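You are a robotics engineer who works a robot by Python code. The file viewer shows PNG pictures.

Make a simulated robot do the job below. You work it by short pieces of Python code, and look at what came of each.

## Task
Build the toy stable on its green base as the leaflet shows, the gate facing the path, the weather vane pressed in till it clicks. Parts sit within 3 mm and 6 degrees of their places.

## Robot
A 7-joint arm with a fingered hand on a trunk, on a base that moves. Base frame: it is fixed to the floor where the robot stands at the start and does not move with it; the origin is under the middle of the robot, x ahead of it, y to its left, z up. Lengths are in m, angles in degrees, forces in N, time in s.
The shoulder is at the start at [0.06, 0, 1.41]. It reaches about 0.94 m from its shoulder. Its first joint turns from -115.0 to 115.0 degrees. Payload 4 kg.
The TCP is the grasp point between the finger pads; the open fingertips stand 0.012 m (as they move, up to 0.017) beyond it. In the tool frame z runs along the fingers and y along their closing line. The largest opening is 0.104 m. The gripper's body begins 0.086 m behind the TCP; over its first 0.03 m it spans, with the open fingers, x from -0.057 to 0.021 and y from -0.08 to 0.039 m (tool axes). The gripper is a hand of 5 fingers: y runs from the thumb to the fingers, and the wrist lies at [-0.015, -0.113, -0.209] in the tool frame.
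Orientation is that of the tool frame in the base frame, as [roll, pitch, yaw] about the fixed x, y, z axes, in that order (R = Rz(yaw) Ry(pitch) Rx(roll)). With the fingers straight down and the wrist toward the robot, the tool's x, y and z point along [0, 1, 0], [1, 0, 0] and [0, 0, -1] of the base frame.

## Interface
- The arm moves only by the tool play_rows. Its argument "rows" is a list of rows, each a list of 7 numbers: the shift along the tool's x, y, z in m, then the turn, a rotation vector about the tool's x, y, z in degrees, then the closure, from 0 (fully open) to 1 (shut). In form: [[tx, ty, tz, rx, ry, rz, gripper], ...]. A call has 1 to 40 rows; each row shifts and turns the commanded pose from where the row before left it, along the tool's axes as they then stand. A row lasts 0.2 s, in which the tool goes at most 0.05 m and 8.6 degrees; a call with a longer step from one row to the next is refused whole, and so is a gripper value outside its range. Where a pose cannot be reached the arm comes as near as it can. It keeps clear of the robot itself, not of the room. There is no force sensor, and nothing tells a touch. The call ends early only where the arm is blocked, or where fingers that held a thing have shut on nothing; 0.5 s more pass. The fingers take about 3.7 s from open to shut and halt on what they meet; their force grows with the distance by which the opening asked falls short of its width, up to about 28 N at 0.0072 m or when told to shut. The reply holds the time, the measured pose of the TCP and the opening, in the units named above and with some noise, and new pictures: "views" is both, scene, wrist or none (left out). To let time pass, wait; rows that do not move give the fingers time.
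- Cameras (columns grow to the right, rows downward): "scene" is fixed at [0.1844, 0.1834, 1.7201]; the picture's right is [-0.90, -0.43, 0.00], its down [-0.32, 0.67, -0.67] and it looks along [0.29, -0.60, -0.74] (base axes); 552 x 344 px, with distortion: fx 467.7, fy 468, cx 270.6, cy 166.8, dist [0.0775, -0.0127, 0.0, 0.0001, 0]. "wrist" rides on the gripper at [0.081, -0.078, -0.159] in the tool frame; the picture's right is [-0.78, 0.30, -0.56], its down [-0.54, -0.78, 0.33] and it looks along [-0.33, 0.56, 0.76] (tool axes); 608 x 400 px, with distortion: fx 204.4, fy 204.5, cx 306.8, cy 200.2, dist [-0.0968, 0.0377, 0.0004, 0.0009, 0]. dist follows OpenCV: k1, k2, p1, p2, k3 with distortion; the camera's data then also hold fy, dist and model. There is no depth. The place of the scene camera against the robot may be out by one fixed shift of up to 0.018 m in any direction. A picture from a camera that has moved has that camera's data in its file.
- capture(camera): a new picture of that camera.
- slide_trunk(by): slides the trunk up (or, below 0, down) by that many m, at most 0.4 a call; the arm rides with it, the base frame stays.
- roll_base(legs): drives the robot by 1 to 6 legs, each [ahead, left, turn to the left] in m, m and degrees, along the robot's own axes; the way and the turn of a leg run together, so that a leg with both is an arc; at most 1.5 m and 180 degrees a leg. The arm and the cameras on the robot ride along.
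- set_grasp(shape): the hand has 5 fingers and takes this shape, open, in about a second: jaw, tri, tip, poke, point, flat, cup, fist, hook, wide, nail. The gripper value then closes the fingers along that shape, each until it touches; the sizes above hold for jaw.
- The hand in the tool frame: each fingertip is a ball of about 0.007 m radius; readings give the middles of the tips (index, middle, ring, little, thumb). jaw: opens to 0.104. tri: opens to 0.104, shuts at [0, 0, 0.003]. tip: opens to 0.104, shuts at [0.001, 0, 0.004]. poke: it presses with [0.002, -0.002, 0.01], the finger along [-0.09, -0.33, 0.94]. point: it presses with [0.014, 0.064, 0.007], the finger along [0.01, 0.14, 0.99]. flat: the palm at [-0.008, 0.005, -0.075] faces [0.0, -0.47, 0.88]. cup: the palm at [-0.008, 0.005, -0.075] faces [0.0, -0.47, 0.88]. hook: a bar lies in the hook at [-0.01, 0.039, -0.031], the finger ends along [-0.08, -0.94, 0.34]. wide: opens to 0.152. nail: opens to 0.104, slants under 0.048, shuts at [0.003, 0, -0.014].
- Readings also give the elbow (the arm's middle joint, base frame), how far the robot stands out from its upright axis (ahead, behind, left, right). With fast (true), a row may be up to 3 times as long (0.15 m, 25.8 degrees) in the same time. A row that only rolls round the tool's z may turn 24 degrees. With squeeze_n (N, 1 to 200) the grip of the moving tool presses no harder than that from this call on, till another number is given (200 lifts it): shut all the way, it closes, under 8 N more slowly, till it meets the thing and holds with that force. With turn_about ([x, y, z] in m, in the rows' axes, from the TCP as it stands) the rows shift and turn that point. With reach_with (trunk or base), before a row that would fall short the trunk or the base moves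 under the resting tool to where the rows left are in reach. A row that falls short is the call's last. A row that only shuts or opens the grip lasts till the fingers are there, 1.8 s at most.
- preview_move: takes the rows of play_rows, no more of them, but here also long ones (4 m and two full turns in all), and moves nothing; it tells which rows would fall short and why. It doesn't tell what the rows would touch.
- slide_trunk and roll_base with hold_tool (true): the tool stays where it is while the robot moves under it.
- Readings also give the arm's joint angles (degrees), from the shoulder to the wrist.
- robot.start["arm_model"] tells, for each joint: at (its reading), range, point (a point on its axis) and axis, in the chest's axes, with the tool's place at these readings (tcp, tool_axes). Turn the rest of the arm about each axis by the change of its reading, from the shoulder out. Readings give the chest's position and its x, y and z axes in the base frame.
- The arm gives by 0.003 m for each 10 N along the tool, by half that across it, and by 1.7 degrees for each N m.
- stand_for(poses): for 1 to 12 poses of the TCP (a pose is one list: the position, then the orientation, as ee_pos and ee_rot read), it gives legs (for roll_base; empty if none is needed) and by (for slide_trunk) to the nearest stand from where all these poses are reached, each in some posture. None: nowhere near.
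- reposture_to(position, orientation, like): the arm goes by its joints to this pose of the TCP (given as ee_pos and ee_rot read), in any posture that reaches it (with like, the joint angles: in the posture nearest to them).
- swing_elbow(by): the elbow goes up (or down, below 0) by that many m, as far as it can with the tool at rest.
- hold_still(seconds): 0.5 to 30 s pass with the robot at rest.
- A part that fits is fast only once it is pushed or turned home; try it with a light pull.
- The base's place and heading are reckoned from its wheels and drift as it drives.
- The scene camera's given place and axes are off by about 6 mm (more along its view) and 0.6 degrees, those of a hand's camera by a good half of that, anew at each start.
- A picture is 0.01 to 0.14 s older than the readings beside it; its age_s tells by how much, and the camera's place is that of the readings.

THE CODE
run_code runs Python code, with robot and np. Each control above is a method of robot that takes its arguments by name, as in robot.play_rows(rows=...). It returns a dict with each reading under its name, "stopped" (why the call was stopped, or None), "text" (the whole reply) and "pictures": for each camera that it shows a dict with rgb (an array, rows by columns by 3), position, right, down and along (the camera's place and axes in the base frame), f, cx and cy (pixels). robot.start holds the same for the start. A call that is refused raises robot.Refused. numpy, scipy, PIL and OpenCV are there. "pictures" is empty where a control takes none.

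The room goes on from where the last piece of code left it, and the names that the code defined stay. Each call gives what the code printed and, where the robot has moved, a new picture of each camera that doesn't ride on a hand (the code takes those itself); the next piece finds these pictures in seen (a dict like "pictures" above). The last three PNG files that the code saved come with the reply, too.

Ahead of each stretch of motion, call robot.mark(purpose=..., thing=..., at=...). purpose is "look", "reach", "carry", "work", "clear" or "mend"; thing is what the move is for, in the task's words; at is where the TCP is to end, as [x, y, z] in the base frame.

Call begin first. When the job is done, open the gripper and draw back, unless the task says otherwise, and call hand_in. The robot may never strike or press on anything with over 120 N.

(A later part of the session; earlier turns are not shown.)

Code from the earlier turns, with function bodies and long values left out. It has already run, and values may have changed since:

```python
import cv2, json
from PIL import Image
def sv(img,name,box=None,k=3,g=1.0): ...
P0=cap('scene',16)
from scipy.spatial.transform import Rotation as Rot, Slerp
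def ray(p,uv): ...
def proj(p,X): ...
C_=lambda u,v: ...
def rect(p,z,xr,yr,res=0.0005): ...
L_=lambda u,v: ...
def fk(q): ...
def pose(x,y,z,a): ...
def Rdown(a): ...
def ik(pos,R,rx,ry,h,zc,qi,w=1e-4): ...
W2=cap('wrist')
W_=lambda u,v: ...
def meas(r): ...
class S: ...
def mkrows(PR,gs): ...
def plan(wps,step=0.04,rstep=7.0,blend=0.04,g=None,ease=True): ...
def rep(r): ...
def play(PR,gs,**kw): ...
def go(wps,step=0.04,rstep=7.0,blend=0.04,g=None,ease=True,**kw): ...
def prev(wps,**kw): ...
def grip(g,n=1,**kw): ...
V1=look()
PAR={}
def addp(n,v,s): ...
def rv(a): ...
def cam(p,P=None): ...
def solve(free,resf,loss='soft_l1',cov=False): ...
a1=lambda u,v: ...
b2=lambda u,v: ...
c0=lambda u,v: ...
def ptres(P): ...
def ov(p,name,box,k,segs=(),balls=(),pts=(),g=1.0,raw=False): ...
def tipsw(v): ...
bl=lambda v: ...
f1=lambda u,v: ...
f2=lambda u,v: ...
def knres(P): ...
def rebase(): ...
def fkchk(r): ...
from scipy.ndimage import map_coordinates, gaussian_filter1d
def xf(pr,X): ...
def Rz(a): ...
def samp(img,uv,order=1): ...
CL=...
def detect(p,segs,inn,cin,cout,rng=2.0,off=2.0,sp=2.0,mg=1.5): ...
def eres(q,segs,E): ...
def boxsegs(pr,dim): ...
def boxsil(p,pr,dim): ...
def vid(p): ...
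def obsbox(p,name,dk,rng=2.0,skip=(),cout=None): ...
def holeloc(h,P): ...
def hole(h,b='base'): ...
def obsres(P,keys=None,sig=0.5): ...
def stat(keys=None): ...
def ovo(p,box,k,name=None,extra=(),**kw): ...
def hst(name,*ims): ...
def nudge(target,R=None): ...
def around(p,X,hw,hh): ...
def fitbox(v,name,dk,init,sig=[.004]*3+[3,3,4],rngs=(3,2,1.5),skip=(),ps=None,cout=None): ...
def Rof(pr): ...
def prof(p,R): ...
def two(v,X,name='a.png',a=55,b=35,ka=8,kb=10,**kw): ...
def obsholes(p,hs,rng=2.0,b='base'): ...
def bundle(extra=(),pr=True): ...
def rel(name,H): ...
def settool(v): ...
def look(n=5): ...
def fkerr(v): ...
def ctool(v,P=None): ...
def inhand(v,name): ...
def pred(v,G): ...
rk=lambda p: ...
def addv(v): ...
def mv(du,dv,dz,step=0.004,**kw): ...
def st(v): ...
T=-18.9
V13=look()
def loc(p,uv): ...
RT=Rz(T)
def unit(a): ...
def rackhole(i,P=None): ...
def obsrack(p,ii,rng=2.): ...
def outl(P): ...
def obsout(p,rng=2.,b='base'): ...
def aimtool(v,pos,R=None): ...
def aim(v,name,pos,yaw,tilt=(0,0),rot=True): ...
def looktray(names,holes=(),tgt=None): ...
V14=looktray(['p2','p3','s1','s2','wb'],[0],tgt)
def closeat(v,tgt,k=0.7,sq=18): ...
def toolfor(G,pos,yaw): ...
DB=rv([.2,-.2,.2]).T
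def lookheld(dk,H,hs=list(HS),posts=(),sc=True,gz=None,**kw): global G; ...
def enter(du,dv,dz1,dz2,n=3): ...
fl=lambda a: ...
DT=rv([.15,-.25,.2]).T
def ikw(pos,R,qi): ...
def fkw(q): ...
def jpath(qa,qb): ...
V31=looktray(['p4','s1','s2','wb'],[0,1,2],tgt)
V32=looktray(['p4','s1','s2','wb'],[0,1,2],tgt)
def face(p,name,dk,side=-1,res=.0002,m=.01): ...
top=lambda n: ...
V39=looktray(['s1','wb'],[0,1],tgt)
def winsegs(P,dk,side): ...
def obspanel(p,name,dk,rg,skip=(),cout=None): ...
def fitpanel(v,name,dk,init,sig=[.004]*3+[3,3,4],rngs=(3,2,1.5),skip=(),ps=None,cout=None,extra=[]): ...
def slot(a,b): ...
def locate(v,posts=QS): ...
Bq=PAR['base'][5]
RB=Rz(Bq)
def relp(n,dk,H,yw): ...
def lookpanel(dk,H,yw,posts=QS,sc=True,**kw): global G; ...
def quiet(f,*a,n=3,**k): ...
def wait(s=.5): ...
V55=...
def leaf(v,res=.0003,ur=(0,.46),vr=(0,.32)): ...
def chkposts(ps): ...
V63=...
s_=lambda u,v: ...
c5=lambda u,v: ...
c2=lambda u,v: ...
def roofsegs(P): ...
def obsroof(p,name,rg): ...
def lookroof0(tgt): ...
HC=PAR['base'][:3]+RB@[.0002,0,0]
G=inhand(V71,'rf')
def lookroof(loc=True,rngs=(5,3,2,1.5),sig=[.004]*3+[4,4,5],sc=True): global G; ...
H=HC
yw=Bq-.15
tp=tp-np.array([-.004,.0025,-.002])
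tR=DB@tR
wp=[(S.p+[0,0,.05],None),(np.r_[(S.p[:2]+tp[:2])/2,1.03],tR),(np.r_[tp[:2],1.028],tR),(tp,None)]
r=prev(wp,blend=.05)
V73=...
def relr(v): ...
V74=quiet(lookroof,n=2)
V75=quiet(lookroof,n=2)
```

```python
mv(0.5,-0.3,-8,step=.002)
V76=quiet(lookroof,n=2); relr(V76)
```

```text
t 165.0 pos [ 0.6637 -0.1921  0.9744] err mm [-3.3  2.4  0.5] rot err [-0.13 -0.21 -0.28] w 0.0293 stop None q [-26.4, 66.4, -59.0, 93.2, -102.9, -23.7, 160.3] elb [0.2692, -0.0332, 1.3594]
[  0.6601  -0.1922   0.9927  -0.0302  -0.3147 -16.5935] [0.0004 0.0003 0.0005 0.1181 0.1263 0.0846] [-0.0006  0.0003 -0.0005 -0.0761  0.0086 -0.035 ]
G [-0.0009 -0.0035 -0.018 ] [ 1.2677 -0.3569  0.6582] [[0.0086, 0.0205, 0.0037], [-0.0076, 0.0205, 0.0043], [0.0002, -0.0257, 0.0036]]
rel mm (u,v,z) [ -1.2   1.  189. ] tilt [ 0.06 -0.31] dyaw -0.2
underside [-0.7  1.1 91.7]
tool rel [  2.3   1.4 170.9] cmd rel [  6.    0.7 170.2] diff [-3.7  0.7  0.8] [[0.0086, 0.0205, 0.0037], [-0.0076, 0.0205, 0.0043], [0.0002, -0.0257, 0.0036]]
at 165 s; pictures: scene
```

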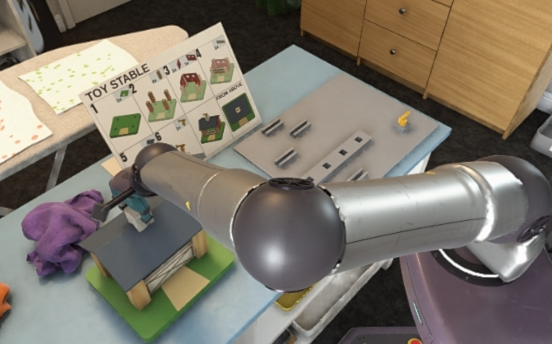

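```python
o,d1=ray(cam(P0),s_(215,612)); _,d2=ray(cam(P0),s_(520,808)); n=np.cross(d1,d2)
for uv in (c5(205,300),c5(140,660)):
    o2,d=ray(cam(V55),uv); X=o2+d*((o-o2)@n)/(d@n); print('gable bottom',Rof(PAR['rf']).T@(X-PAR['rf'][:3]))
VX=np.array([.2843,-.8614,.818])
L=[W2,V1,V13,V14,V31,V32,V63]
ims=[ov(v,None,around(v,VX,24,24),8,g=1.2) for v in L]+[ov(P0,None,around(P0,VX,16,16),12)]
Image.fromarray(np.vstack([np.hstack(ims[:4]),np.hstack(ims[4:])])).save('a.png'); print([around(v,VX,24,24) for v in L],around(P0,VX,16,16))
hst('b.png',leaf(V39,.00012,(.11,.21),(.0,.14)),leaf(V55,.00012,(.11,.21),(.0,.14)))
```

```text
gable bottom [ 0.0651  0.0376 -0.1516]
gable bottom [-0.0417  0.1685 -0.008 ]
[(298, 286, 346, 334), (362, 312, 410, 360), (333, 306, 381, 354), (356, 311, 404, 359), (293, 290, 341, 338), (322, 299, 370, 347), (409, 267, 457, 315)] (386, 103, 418, 135)
at 165 s; pictures: a.png, b.png
```

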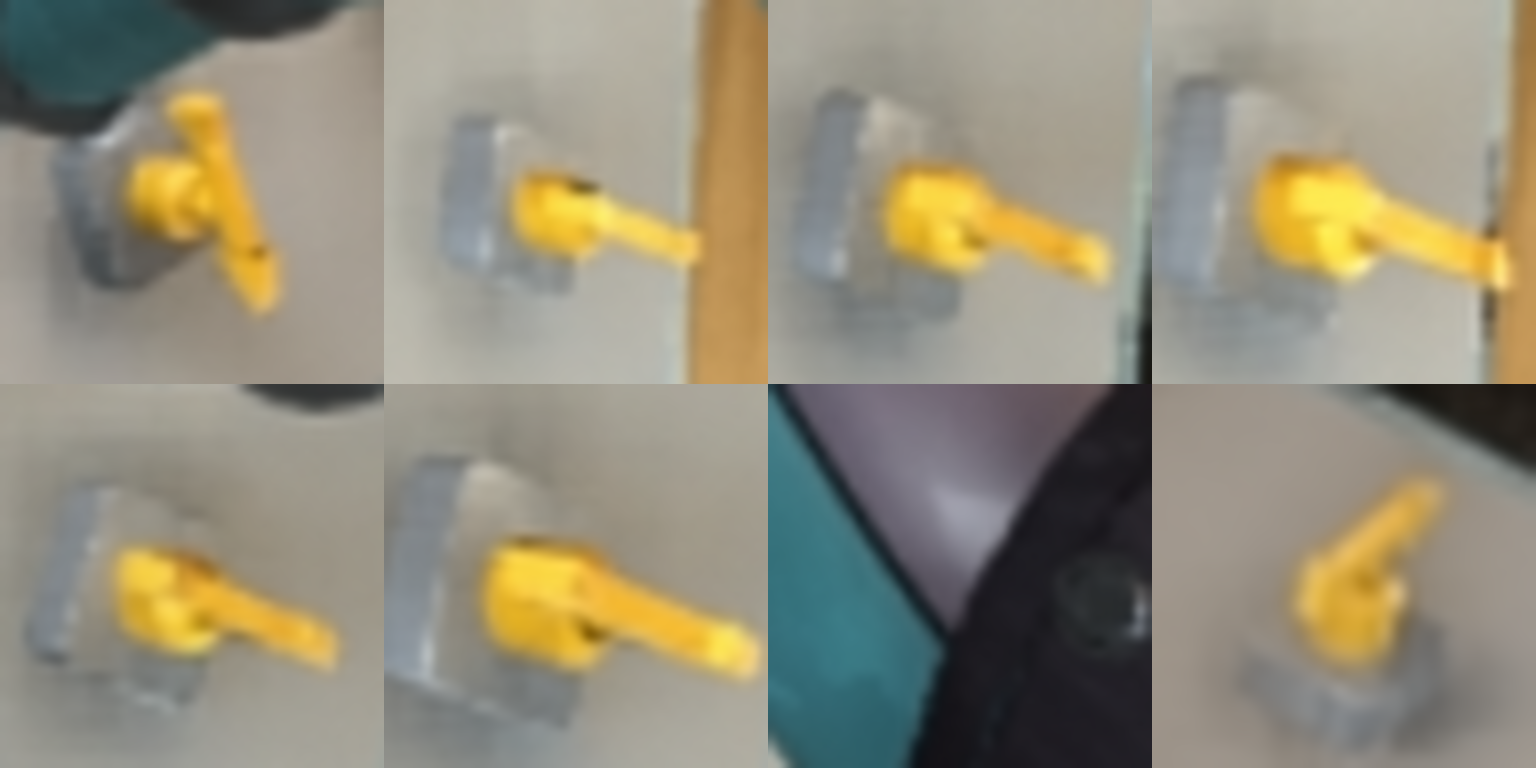

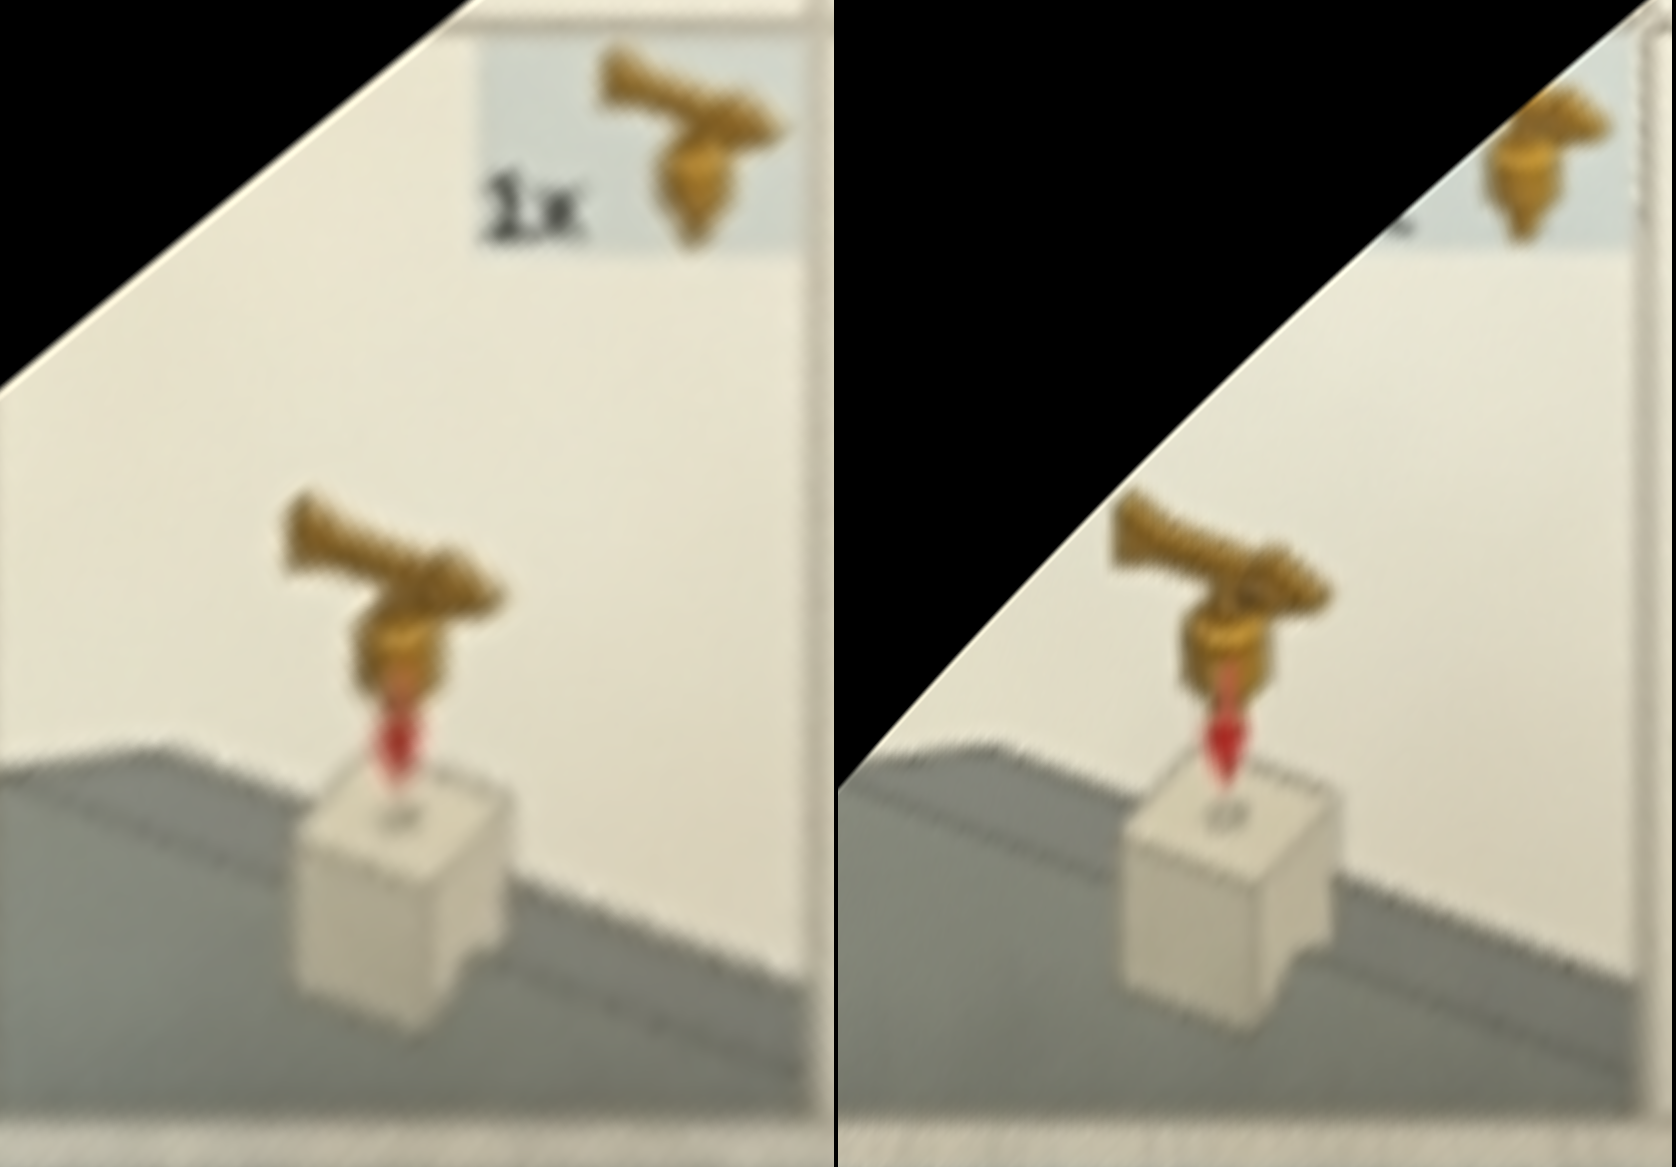

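```python
Rr=Rof(PAR['rf'])
for p,uv in ((P0,s_(215,612)),(P0,s_(520,808)),(V55,c5(205,300)),(V55,c5(140,660))):
    o,d=ray(cam(p),uv); o=Rr.T@(o-PAR['rf'][:3]); d=Rr.T@d; print('gable bottom',[o+d*(y-o[1])/d[1] for y in(.1038,.1)])
robot.mark(purpose='clear',thing='roof',at=fl(H+[0,0,.23]))
grip(.45)
robot.mark(purpose='reach',thing='weather vane',at=fl(VX))
ER=np.array([-.004,.0015,-.004])
wp=[(S.p+[0,0,.075],None),(VX-ER+[0,0,.12],DT@Rdown(T)),(VX-ER+[0,0,.045],None)]
r=prev(wp,blend=.03); prev(wp[:2]+[(VX-ER,None)],blend=.03)
if 'every row' in r['text']:
    PR,gs=plan(wp,blend=.03,step=.045); gs=[.45]*4+[.55]*(len(gs)-4); play(PR,gs)
    V77=look(); bx=around(V77,VX,40,40); print(bx); hst('a.png',ov(V77,None,bx,11),ov(V77,None,(0,0,608,400),1.2)); sv(V77['scene'],'b.png',(60,150,250,344),5)
```

```text
gable bottom [array([ 0.0476,  0.1038, -0.0779]), array([ 0.0507,  0.1   , -0.082 ])]
gable bottom [array([-0.0495,  0.1038, -0.0809]), array([-0.0469,  0.1   , -0.0851])]
gable bottom [array([ 0.045 ,  0.1038, -0.0798]), array([ 0.0462,  0.1   , -0.0839])]
gable bottom [array([-0.0509,  0.1038, -0.0775]), array([-0.0514,  0.1   , -0.0816])]
t 166.4 pos [ 0.6641 -0.1927  0.9737] err mm [-2.9  1.8 -0.2] rot err [-0.1  -0.12 -0.28] w 0.0575 stop None q [-26.3, 66.6, -58.8, 93.1, -102.7, -23.6, 160.2] elb [0.2742, -0.0299, 1.3581]
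every row is in reach
fingertips at the last pose, as now bent (base frame): [[0.321, -0.864, 0.859], [0.316, -0.881, 0.859], [0.27, -0.882, 0.919], [0.266, -0.892, 0.925], [0.25, -0.848, 0.86]]
every row is in reach
fingertips at the last pose, as now bent (base frame): [[0.321, -0.864, 0.814], [0.316, -0.881, 0.814], [0.27, -0.882, 0.874], [0.266, -0.892, 0.88], [0.25, -0.848, 0.815]]
t 171.5 pos [ 0.2852 -0.8612  0.8622] err mm [-3.1  1.7 -4.8] rot err [0.06 0.1  0.1 ] w 0.0468 stop None q [78.2, 84.9, -55.3, 70.5, -68.5, -69.7, 65.8] elb [0.2936, -0.5624, 1.2522]
view 77 tp [ 0.2857 -0.8613  0.8621] err [-2.6  1.6 -4.9]
(245, 202, 325, 282)
at 171 s; pictures: scene, a.png, b.png
```

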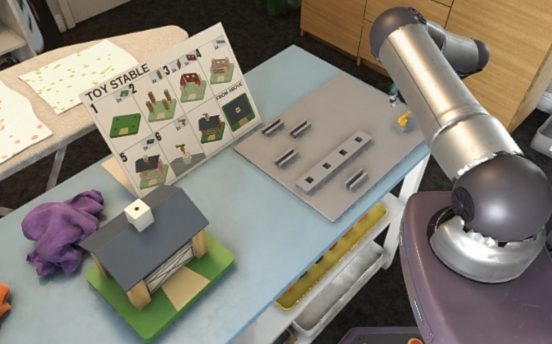

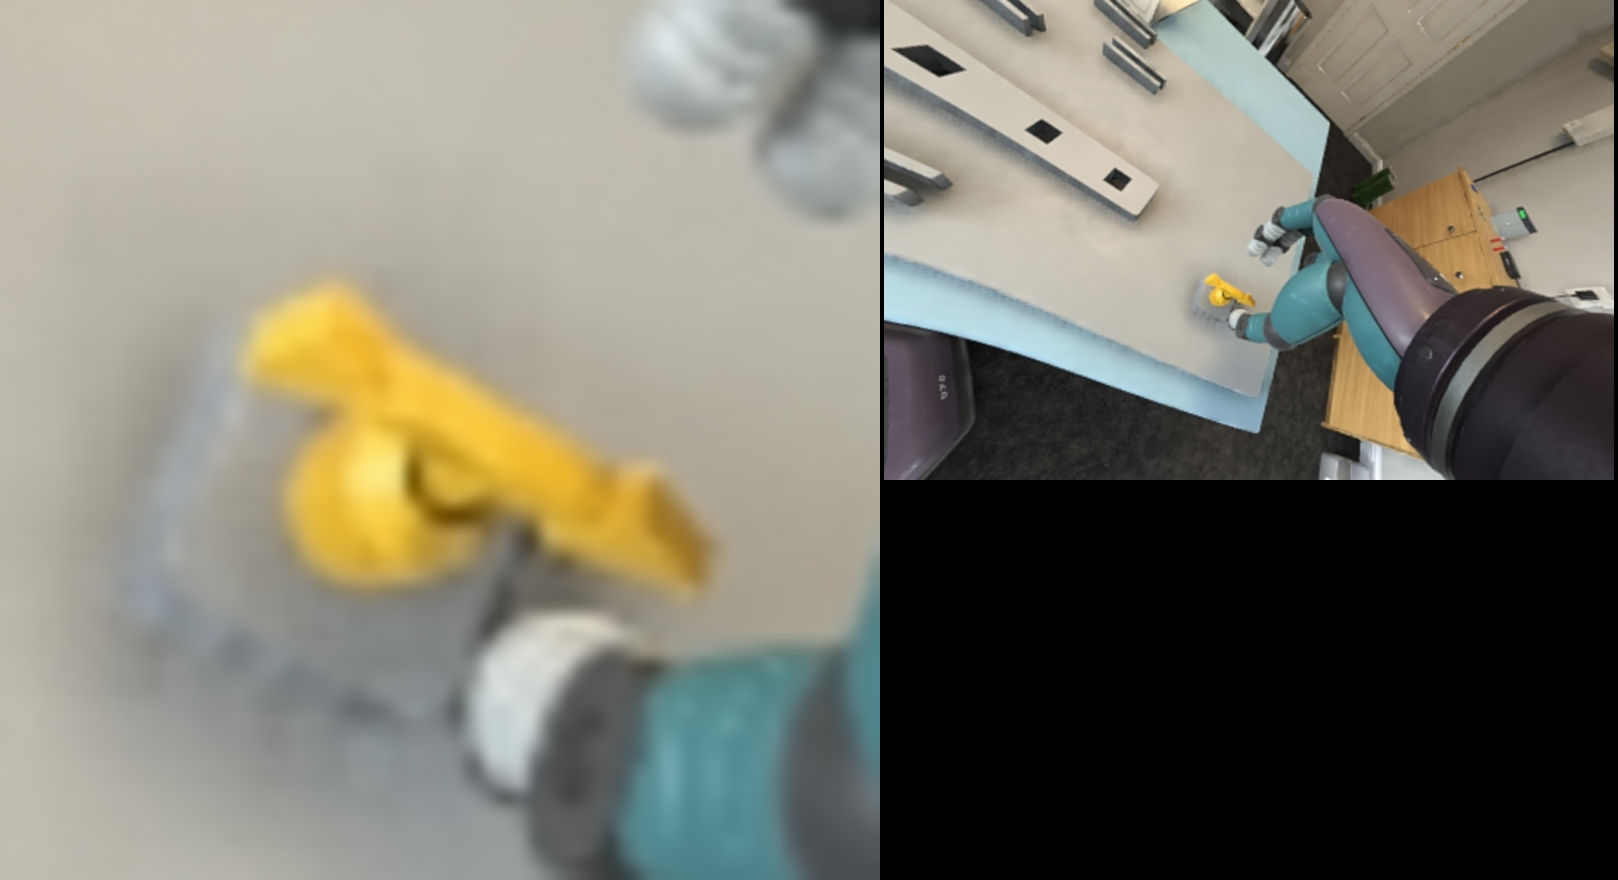

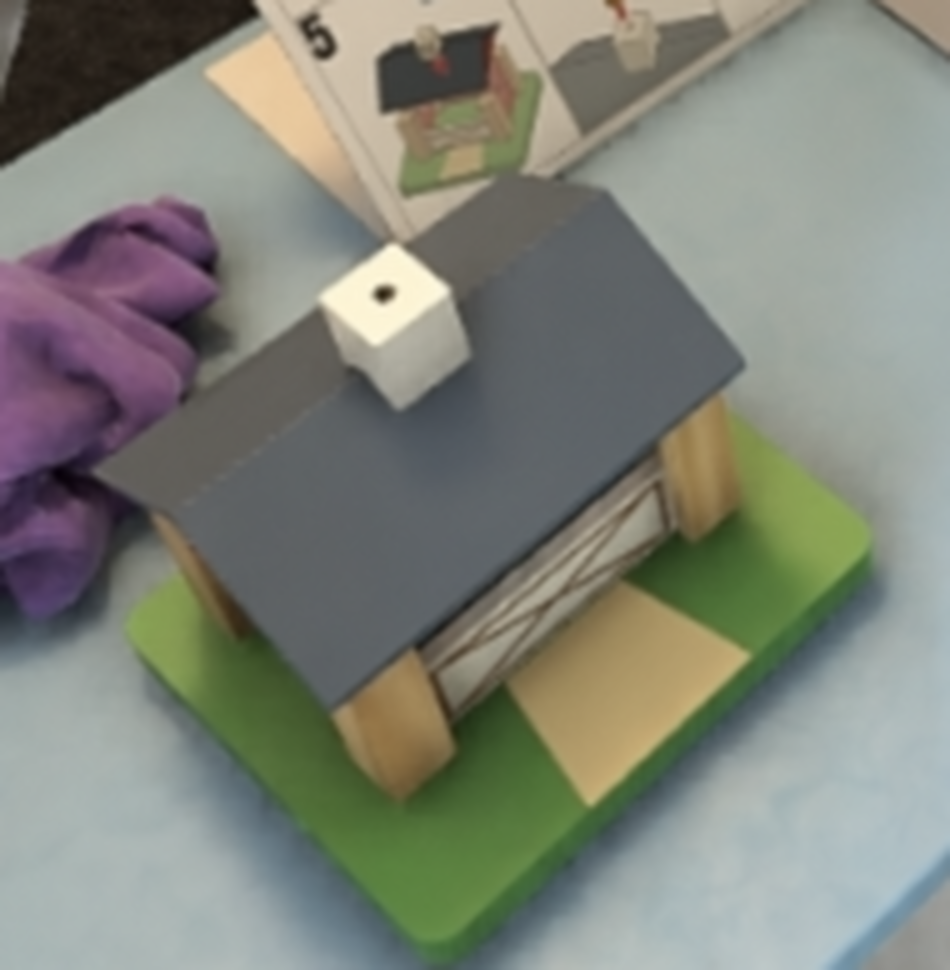

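```python
from scipy.spatial import ConvexHull
addp('dvane',[.0095,.014,.004,.026,.0033,.003,.024,.0065,.015,.012,.0075,.026],[.001,.003,.001,.004,.001,.001,.003,.001,.002,.002,.001,.003])
CIR=np.stack([np.cos(np.linspace(0,2*np.pi,20,endpoint=False)),np.sin(np.linspace(0,2*np.pi,20,endpoint=False))],1)
def cyl(r,z0,z1): return np.vstack([np.c_[CIR*r,np.full(20,z)] for z in(z0,z1)])
def vanepieces(P):
    r,h,rs,za,hs,t,yt,ht,yt0,yh0,hh,yh=P['dvane']; ex=lambda pts:np.array([[s*t,y,za+z] for s in(1,-1) for y,z in pts])
    return [cyl(r,0,h),cyl(rs,h*.5,za),ex([(yt,hs),(yt,-hs),(-yh0-.004,hs),(-yh0-.004,-hs)]),ex([(yt,ht),(yt,-ht),(yt0,hs),(yt0,-hs)]),ex([(-yh0,hh),(-yh0,-hh),(-yh,0)])]
def sdpoly(V,pts):
    a=V;b=np.roll(V,-1,0);e=b-a; w=pts[:,None]-a[None]; t=np.clip((w*e).sum(-1)/((e*e).sum(-1)+1e-12),0,1); d=np.linalg.norm(w-t[...,None]*e,axis=-1).min(1)
    return np.where(((e[:,0]*w[...,1]-e[:,1]*w[...,0])>=0).all(1),-d,d)
def vanehulls(q,P,name):
    out=[]
    for X in vanepieces(P):
        uv=proj(q,xf(P[name],X)); out.append(uv[ConvexHull(uv).vertices])
    return out
def ycont(p,X,hw=45,k=6):
    bx=around(p,X,hw,hw); im=cv2.resize(p['rgb'][bx[1]:bx[3],bx[0]:bx[2]].astype(np.float32),None,fx=k,fy=k,interpolation=cv2.INTER_CUBIC)
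    y=(im[...,0]-im[...,2]); m=(y>.5*np.percentile(y[y>60],60)).astype(np.uint8)
    cs,_=cv2.findContours(m,cv2.RETR_EXTERNAL,cv2.CHAIN_APPROX_NONE); c0_=(proj(cam(p),X)[0]-bx[:2])*k
    cs=[c for c in cs if cv2.pointPolygonTest(c,tuple(map(float,c0_)),True)>-12*k and 60<len(c)<2500]
    return np.vstack([(c[::k,0]+.5)/k-.5+bx[:2] for c in cs])
VO={}
def vres(P,ks):
    return np.concatenate([(np.min([sdpoly(V,VO[k][1]) for V in vanehulls(cam(VO[k][0],P),P,k[1])],0)+.08)/.4 for k in ks])
def ovv(p,name,hw,k,**kw):
    bx=around(p,xf(PAR[name],[0,0,.012]),hw,hw); im=ov(p,None,bx,k,pts=VO.get((vid(p),name),(0,[]))[1],**kw)
    for V in vanehulls(cam(p),PAR,name): cv2.polylines(im,[np.int32(((V-bx[:2]+.5)*k-.5)*16)],True,(0,60,255),1,cv2.LINE_AA,4)
    return im
addp('vn',[.2843,-.8614,.803,0,0,T],[.005,.005,.005,.2,.2,8])
for rg in(3,1.5): obsrack(V77,[1,2,3],rg); solve(['v77'],lambda P:obsres(P,[(77,'rack')]))
L=[V77,W2,V32,V31,V13,P0]
for p in L: VO[(vid(p),'vn')]=(p,ycont(p,VX,hw=32 if p is V77 else 26 if p is V32 else 22))
ks=list(VO); sd=solve(['vn','dvane','v77'],lambda P:np.r_[vres(P,ks),obsres(P,[(77,'rack')])])
for k in sd: print(k,PAR[k],sd[k])
ims=[ovv(p,'vn',26,10) for p in L]; Image.fromarray(np.vstack([np.hstack(ims[:3]),np.hstack(ims[3:])])).save('a.png')
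addp('RF',PAR['h76'],[.002,.002,.0005,.3,.3,2])
for rg in(2,1.5):
    ks=obsroof(V77['scene'],'RF',rg); solve(['RF'],lambda P:obsres(P,ks))
stat(ks); rel('RF',H); print(ctool(V77)[0])
```

```text
vn [  0.2818  -0.8579   0.8057   0.039    0.2498 -19.4516] [0.0001 0.0002 0.0003 0.1863 0.165  0.1954]
dvane [0.009  0.0145 0.004  0.0302 0.0044 0.0031 0.0254 0.0077 0.0146 0.0108 0.0078 0.0248] [0.0001 0.0004 0.0002 0.0003 0.0003 0.0001 0.0002 0.0003 0.0012 0.0003 0.0003 0.0003]
v77 [ 0.0004  0.0012  0.0025 -0.1142  0.112  -0.1018] [0.0001 0.0002 0.0003 0.067  0.0723 0.0371]
('s77', 'RF') 90 mean 0.16 mad 0.20
('s77', 'RF', 'c') 36 mean -0.04 mad 0.13
rel mm (u,v,z) [ -1.6   1.1 189.8] tilt [-0.26 -0.1 ] dyaw -0.36
[ 0.2861 -0.8601  0.8646]
at 171 s; pictures: a.png
```

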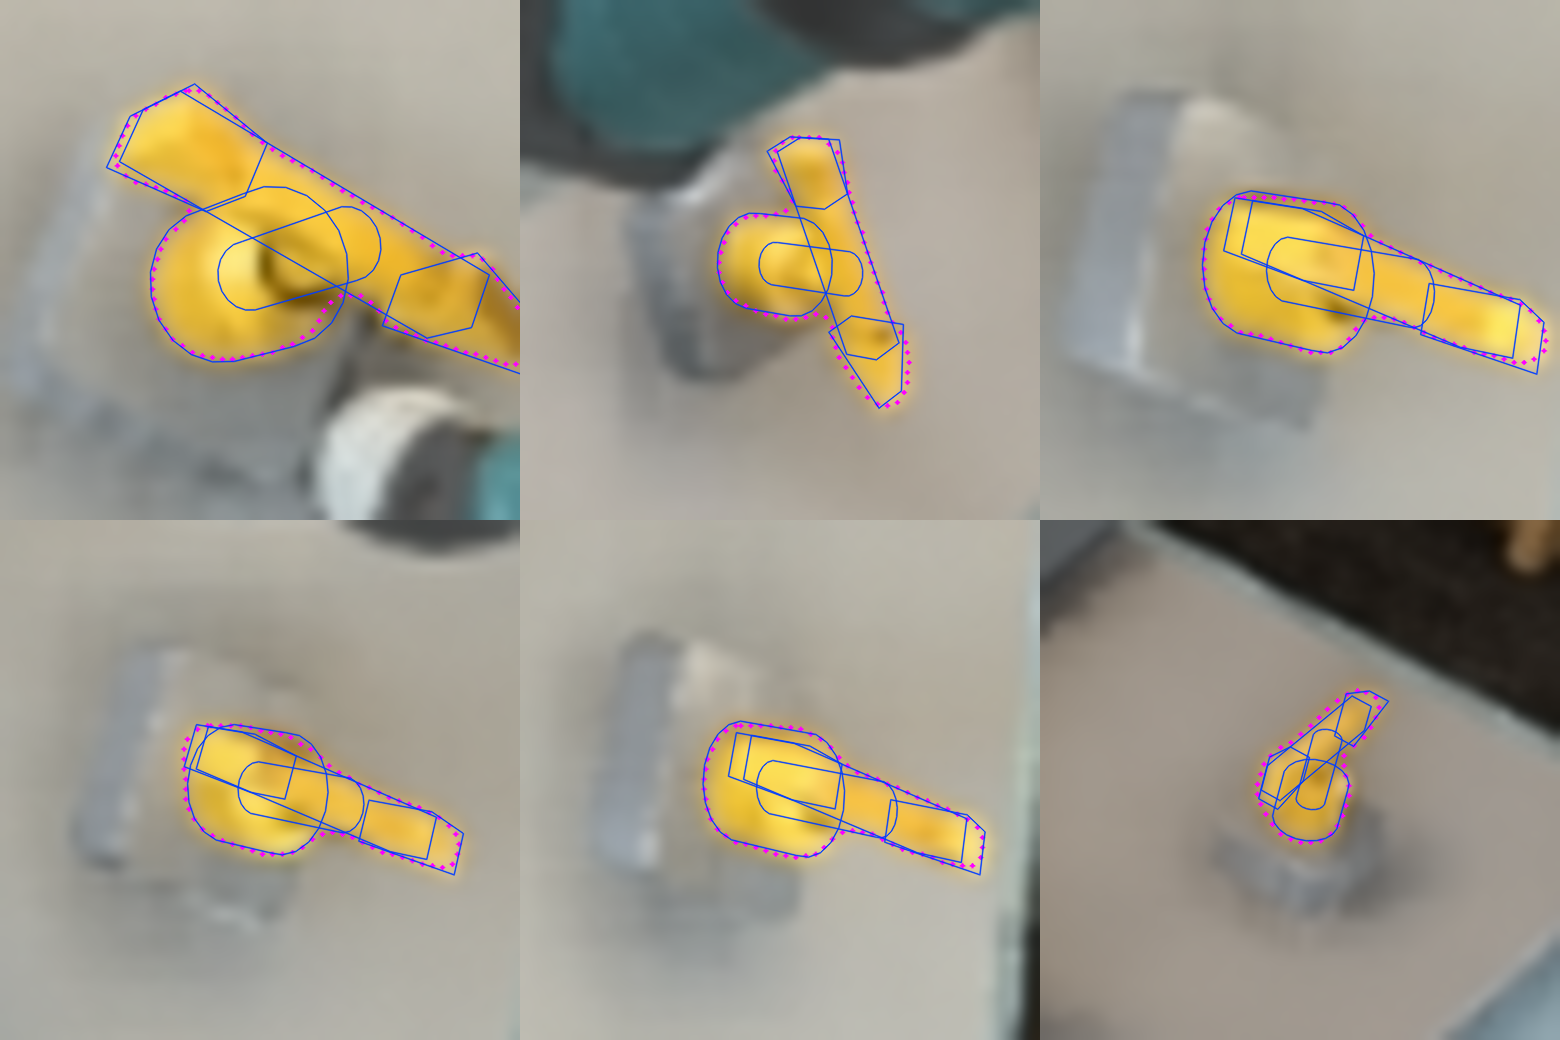

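```python
tgt=PAR['vn'][:3]+[0,0,.0137]+RT@[-.0002,0,0]
a=aimtool(V77,tgt+[0,0,.004],Rdown(PAR['vn'][5])); print(RT.T@(ctool(V77)[0]-tgt))
pa=a[0]+RT@[.001,0,0]
go([(pa+[0,0,.025],a[1]),(pa,a[1])],step=0.015,blend=.005,g=0.66,ease=False)
V78=look()
def ycont(p,X,hw=45,k=6,strict=False):
    bx=around(p,X,hw,hw); im=cv2.resize(p['rgb'][bx[1]:bx[3],bx[0]:bx[2]].astype(np.float32),None,fx=k,fy=k,interpolation=cv2.INTER_CUBIC)
    y=(im[...,0]-im[...,2]); core=(y>60)&(im[...,2]<.4*im[...,0])&(im[...,1]>.55*im[...,0]); m=(y>.5*np.percentile(y[core],60)).astype(np.uint8)
    cs,_=cv2.findContours(m,cv2.RETR_EXTERNAL,cv2.CHAIN_APPROX_NONE); c0_=(proj(cam(p),X)[0]-bx[:2])*k
    cs=[c for c in cs if cv2.pointPolygonTest(c,tuple(map(float,c0_)),True)>-14*k and 60<len(c)<3000]
    return np.vstack([(c[::k,0]+.5)/k-.5+bx[:2] for c in cs])
VO[(78,'vn')]=(V78,ycont(V78,VX,50))
for rg in(3,1.5): obsrack(V78,[2,3],rg); solve(['v78'],lambda P:obsres(P,[(78,'rack')]))
ks=list(VO); sd=solve(['vn','dvane','v77','v78'],lambda P:np.r_[vres(P,ks),obsres(P,[(77,'rack'),(78,'rack')],sig=1.5)])
for k in sd: print(k,PAR[k],sd[k])
print('tool-vane',np.round(RT.T@(ctool(V78)[0]-PAR['vn'][:3])*1e3,1))
hst('a.png',ovv(V78,'vn',50,9,balls=bl(V78)),ovv(V78['scene'],'vn',22,14,balls=bl(V78)))
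```

```text
[ 0.005  -0.0007  0.0452]
t 172.6 pos [ 0.2836 -0.8582  0.8213] err mm [-1.1  2.7 -4.5] rot err [-0.03 -0.17 -0.21] w 0.0352 stop None q [79.8, 89.1, -52.8, 67.7, -65.9, -67.4, 64.0] elb [0.2896, -0.5674, 1.2293]
view 78 tp [ 0.2843 -0.858   0.8202] err [-0.4  2.9 -5.6]
vn [  0.2818  -0.858    0.8056   0.057    0.3076 -19.5078] [0.0001 0.0002 0.0003 0.1834 0.1618 0.1684]
dvane [0.0089 0.0144 0.004  0.0302 0.0038 0.0031 0.0251 0.0076 0.0145 0.0109 0.0073 0.0249] [0.0001 0.0003 0.0001 0.0003 0.0002 0.0001 0.0002 0.0002 0.0008 0.0002 0.0002 0.0003]
v77 [ 0.0003  0.0006  0.002  -0.0025 -0.001  -0.035 ] [0.0001 0.0002 0.0003 0.0713 0.0733 0.0473]
v78 [-0.0006  0.0003  0.0032 -0.0511  0.083  -0.0219] [0.0001 0.0002 0.0003 0.0733 0.0733 0.0598]
tool-vane [ 1.7  0.9 17.9]
at 173 s; pictures: scene, a.png
```

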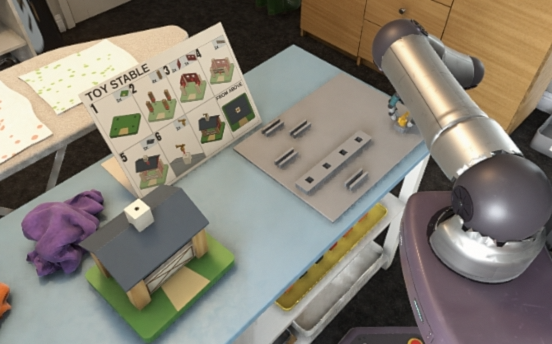

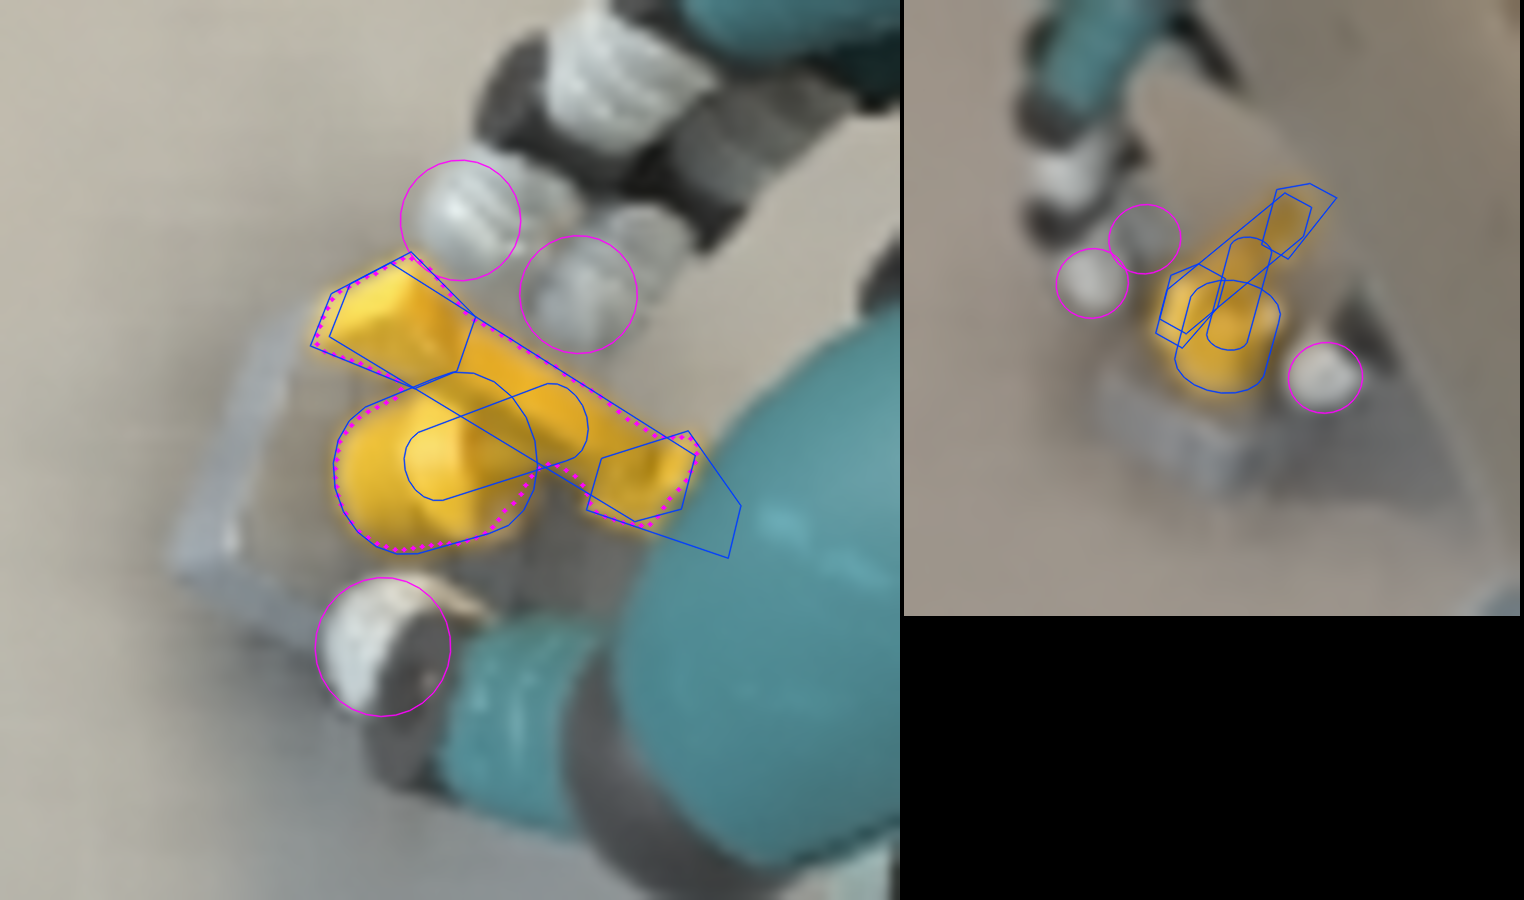

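```python
play([(S.p+RT@[-.0016,-.0003,-.0033],S.R)],[.70])
V79=look(); VO[(79,'vn')]=(V79,ycont(V79,VX,50))
for rg in(3,1.5): obsrack(V79,[2,3],rg); solve(['v79'],lambda P:obsres(P,[(79,'rack')]))
solve(['v79'],lambda P:np.r_[vres(P,[(79,'vn')]),obsres(P,[(79,'rack')],sig=1.5)]); print(PAR['v79'],V79['tips'][[0,1,4]].tolist())
print('tool-vane',np.round(RT.T@(ctool(V79)[0]-PAR['vn'][:3])*1e3,1))
hst('a.png',ovv(V79,'vn',50,7,balls=bl(V79)),ovv(V79['scene'],'vn',22,14,balls=bl(V79)))
```

```text
t 173.4 pos [ 0.2812 -0.8586  0.818 ] err mm [-1.9  2.1 -4.5] rot err [-0.03 -0.17 -0.21] w 0.0323 stop None q [80.1, 89.5, -52.7, 67.6, -65.7, -67.3, 63.6] elb [0.2847, -0.5695, 1.2235]
view 79 tp [ 0.2817 -0.8588  0.8178] err [-1.4  1.9 -4.7]
[-0.0003  0.0017  0.0019  0.0057  0.0844 -0.0762] [[0.0081, 0.0236, 0.0042], [-0.0091, 0.022, 0.0037], [-0.0003, -0.0232, 0.003]]
tool-vane [-0.6  0.7 14.1]
at 173 s; pictures: scene, a.png
```

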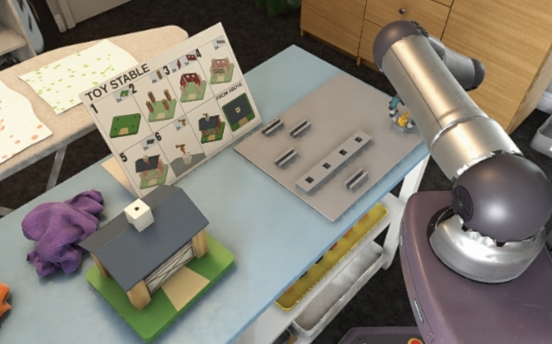

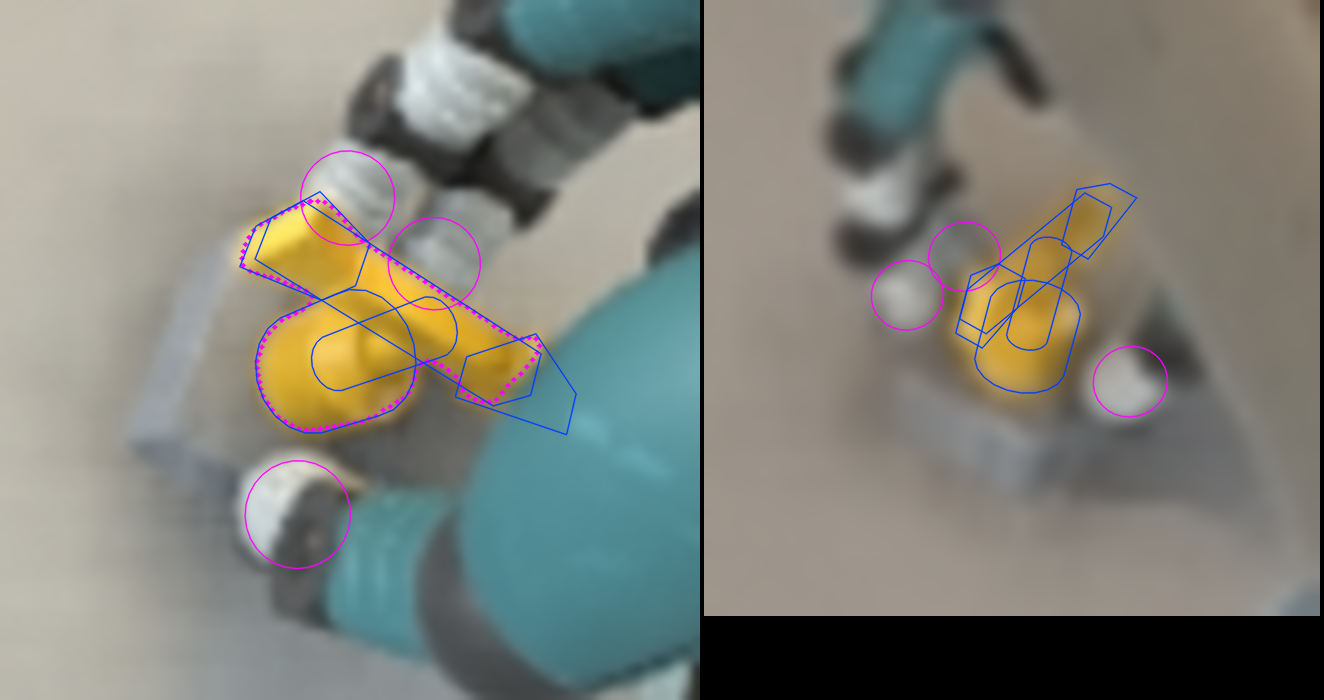

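```python
r=grip(1.0,n=2,squeeze_n=6); print(r['fingertips'])
V80=look()
def fitvane(v,n,init,sig=[.002,.002,.0005,5,5,8],sc=False):
    addp(n,init,sig); X=xf(PAR[n],[0,0,.018]); ks=[(vid(v),n)]; VO[ks[0]]=(v,ycont(v,X,50))
    if sc: ks.append((vid(v['scene']),n)); VO[ks[1]]=(v['scene'],ycont(v['scene'],X,28))
    sd=solve([n],lambda P:vres(P,ks)); print(n,PAR[n],sd[n],np.median(np.abs(vres(PAR,ks)))*.4)
p79,R79=ctool(V79); PAR['v80'][:3]=p79-V80['tp']; PAR['v80'][3:]=Rot.from_matrix(R79@V80['tR'].T).as_rotvec(degrees=True)
obsrack(V80,[2,3],2); stat([(79,'rack'),(80,'rack')])
fitvane(V80,'h80',PAR['vn']); G=inhand(V80,'h80'); print(G[0],Rot.from_matrix(Rdown(0)@G[1]).as_rotvec(degrees=True))
hst('a.png',ovv(V80,'h80',50,8,balls=bl(V80)),ovv(V80['scene'],'h80',22,14,balls=bl(V80)))
```

```text
t 176.2 pos [ 0.2816 -0.8586  0.8181] err mm [-1.5  2.1 -4.4] rot err [ 0.04  0.02 -0.21] w 0.0114 stop None q [80.0, 89.5, -52.7, 67.6, -65.7, -67.3, 63.7] elb [0.2847, -0.5695, 1.2235]
[[0.0084, 0.0122, 0.0042], [-0.0093, 0.0093, 0.0041], [-0.0257, -0.0045, -0.0635], [-0.0373, -0.0059, -0.0684], [-0.0003, -0.015, 0.0042]]
view 80 tp [ 0.2821 -0.8588  0.818 ] err [-1.   1.9 -4.5]
(79, 'rack') 73 mean -0.31 mad 0.32
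(80, 'rack') 75 mean -0.56 mad 0.56
h80 [  0.2834  -0.8572   0.8054  -0.7144  -2.5898 -27.0779] [0.0002 0.0003 0.0005 0.3528 0.4186 0.3318] 0.3372409483251889
[0.0005 0.0019 0.0143] [ 0.2385 -2.6702 -7.4139]
at 176 s; pictures: scene, a.png
```

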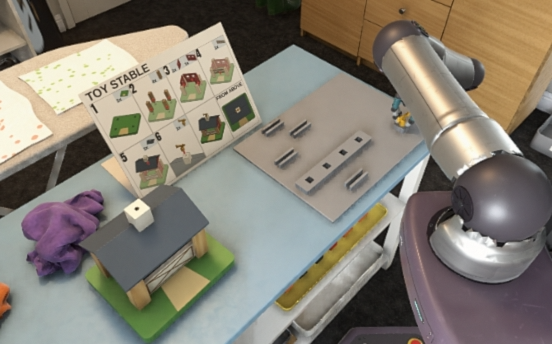

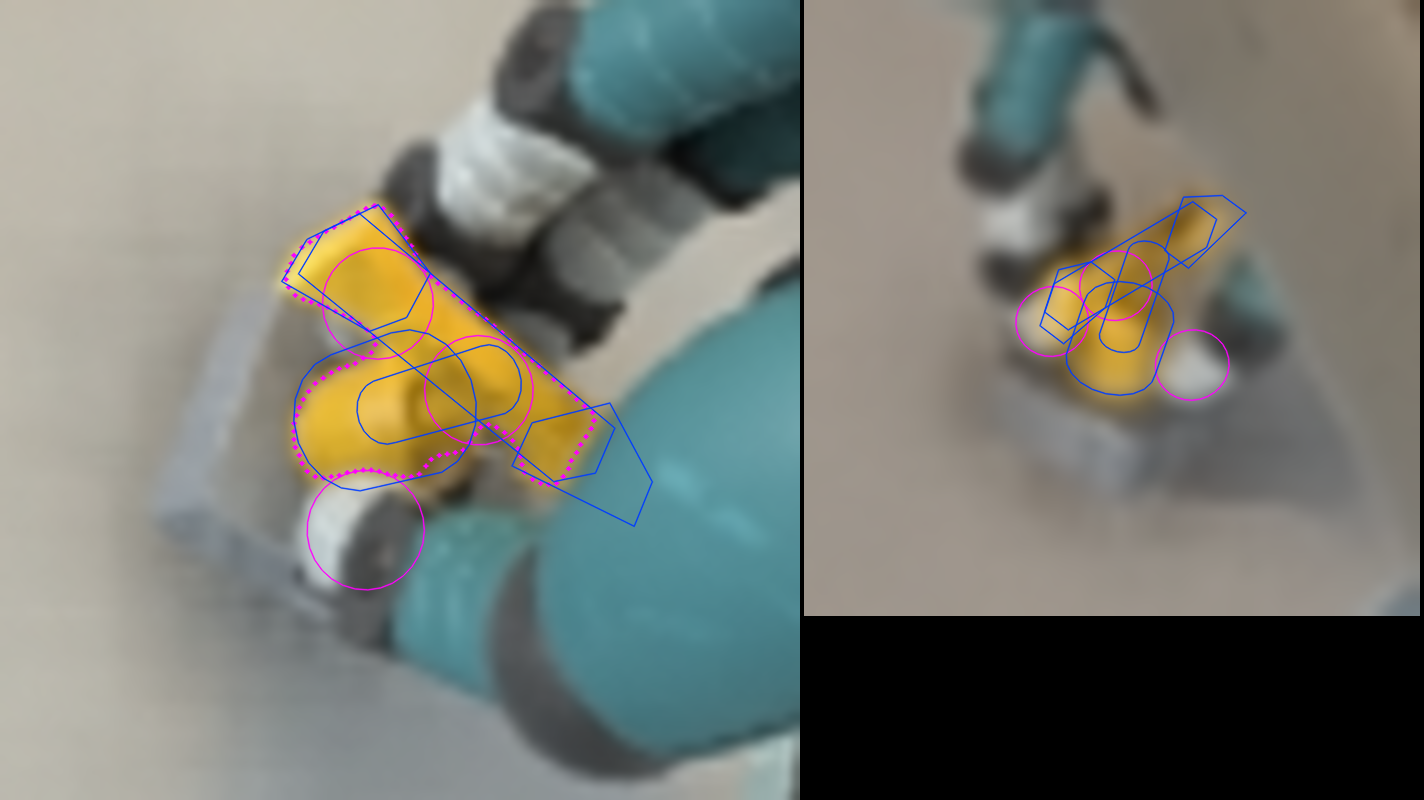

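```python
CL['yel']=lambda c:(c[...,2]<c[...,0]*.5)&(c[...,1]>c[...,0]*.55)&(c[...,0]>60)
CL['nyel']=lambda c:(c[...,2]>c[...,0]*.5)&~((c[...,1]>c[...,0]*1.35))
def vedges(p,n,rg,occ=()):
    q=cam(p); Hs=vanehulls(q,PAR,n); U=[];N=[]
    for i,V in enumerate(Hs):
        W=np.vstack([V,V[:1]]); s=np.r_[0,np.cumsum(np.linalg.norm(np.diff(W,axis=0),axis=1))]; t=np.arange(0,s[-1],1.0); j=np.searchsorted(s,t,side='right')-1
        e=W[j+1]-W[j]; e/=np.linalg.norm(e,axis=1)[:,None]; uv=W[j]+e*(t-s[j])[:,None]
        ok=np.min([sdpoly(V2,uv) for k,V2 in enumerate(Hs) if k!=i],0)>(1.5 if i==0 else 0.0)
        U.append(uv[ok]);N.append(np.stack([-e[:,1],e[:,0]],1)[ok])
    U=np.vstack(U);N=np.vstack(N)
    for c,rad in occ:
        ok=np.linalg.norm(U-proj(q,c)[0],axis=1)>rad*q['f']/((c-q['position'])@q['along']); U=U[ok];N=N[ok]
    if 'up' not in p: p['up']=cv2.resize(p['rgb'].astype(np.float32),None,fx=3,fy=3,interpolation=cv2.INTER_CUBIC)
    ss=np.arange(-rg-2.5,rg+2.51,.125); c=samp(p['up'],(U[:,None]+ss[None,:,None]*N[:,None])*3+1); g=np.linalg.norm(gaussian_filter1d(c,3,axis=1,order=1)*[.9,1.0,.9],axis=2)*8
    ok=np.roll(CL['yel'](c),-16,1)&np.roll(CL['nyel'](c),16,1)&(np.abs(ss)<=rg)&(g>=np.roll(g,1,1))&(g>=np.roll(g,-1,1))&(g>10)
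    k=np.argmax(g*ok,1); m=ok.any(1); return (U+N*ss[k][:,None])[m]
def thumbocc(v):
    p,R=ctool(v); t=v['tips'][4]; return [(p+R@t,.0095),(p+R@(t+[0,-.004,-.012]),.009)]
for k in list(VO):
    if k[1]=='vn': VO[k]=(VO[k][0],vedges(VO[k][0],'vn',1.5))
    else: del VO[k]
ks=list(VO); sd=solve(['vn','dvane','v77','v78','v79'],lambda P:np.r_[vres(P,ks),obsres(P,[(77,'rack'),(78,'rack'),(79,'rack')],sig=1.5)]); print(PAR['vn'],PAR['dvane'],inhand(V79,'vn')[0])
def fitvane(v,n,init,sig=[.002,.002,.0004,5,5,8],sc=False,rngs=(4,2.5,1.5)):
    addp(n,init,sig); ps=[v]+([v['scene']] if sc else []); ks=[(vid(p),n) for p in ps]
    for rg in rngs:
        for p in ps: VO[(vid(p),n)]=(p,vedges(p,n,rg,thumbocc(v)))
        sd=solve([n],lambda P:vres(P,ks))
    g=inhand(v,n); print(n,PAR[n],sd[n],np.median(np.abs(vres(PAR,ks)))*.4); print('G',g[0],Rot.from_matrix(Rdown(0)@g[1]).as_rotvec(degrees=True),v['tips'][[0,1,4]].tolist()); return g
p79,R79=ctool(V79); PAR['v80'][:3]=p79-V80['tp']
G=fitvane(V80,'h80',np.r_[PAR['vn'][:5],-27]); im=ovv(V80,'h80',42,9,balls=bl(V80))
HV=PAR['h76'][:3].copy()
robot.mark(purpose='carry',thing='weather vane',at=fl(HV+[0,0,.014]))
go([(S.p+[0,0,.03],None)],step=.008,ease=False)
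V81=look(); G=fitvane(V81,'h81',pred(V81,G)); hst('a.png',im,ovv(V81,'h81',42,9,balls=bl(V81))); hst('b.png',ov(V81['scene'],None,around(P0,V81['tp'],22,22),14))
```

```text
[  0.2817  -0.8581   0.8061   0.2024   0.102  -19.508 ] [0.009  0.014  0.0032 0.0298 0.0037 0.0029 0.0257 0.008  0.0159 0.0102 0.0077 0.0252] [-0.0007  0.      0.0129]
h80 [  0.2806  -0.8567   0.8063   0.8445   2.0395 -27.4706] [0.0002 0.0003 0.0004 0.3043 0.3985 0.3131] 0.17520870710149578
G [ 0.0003 -0.0015  0.0127] [-0.1746  2.2007 -7.8125] [[0.0084, 0.0122, 0.0042], [-0.0093, 0.0093, 0.0041], [-0.0003, -0.015, 0.0042]]
t 177.5 pos [ 0.2797 -0.8571  0.8469] err mm [-3.4  3.6 -5.6] rot err [ 0.   -0.08 -0.11] w 0.0106 stop None q [79.0, 86.0, -53.9, 70.6, -67.4, -69.1, 64.3] elb [0.2927, -0.5632, 1.245]
view 81 tp [ 0.2804 -0.8579  0.8481] err [-2.8  2.8 -4.5]
h81 [  0.2799  -0.8569   0.8354   0.6898   2.0521 -27.0868] [0.0002 0.0003 0.0004 0.3551 0.4444 0.3134] 0.1319540898255449
G [ 0.0007 -0.0007  0.0127] [-0.3447  2.261  -7.5297] [[0.0095, 0.0124, 0.0036], [-0.0093, 0.0093, 0.0041], [-0.0003, -0.015, 0.0042]]
at 177 s; pictures: scene, a.png, b.png
```

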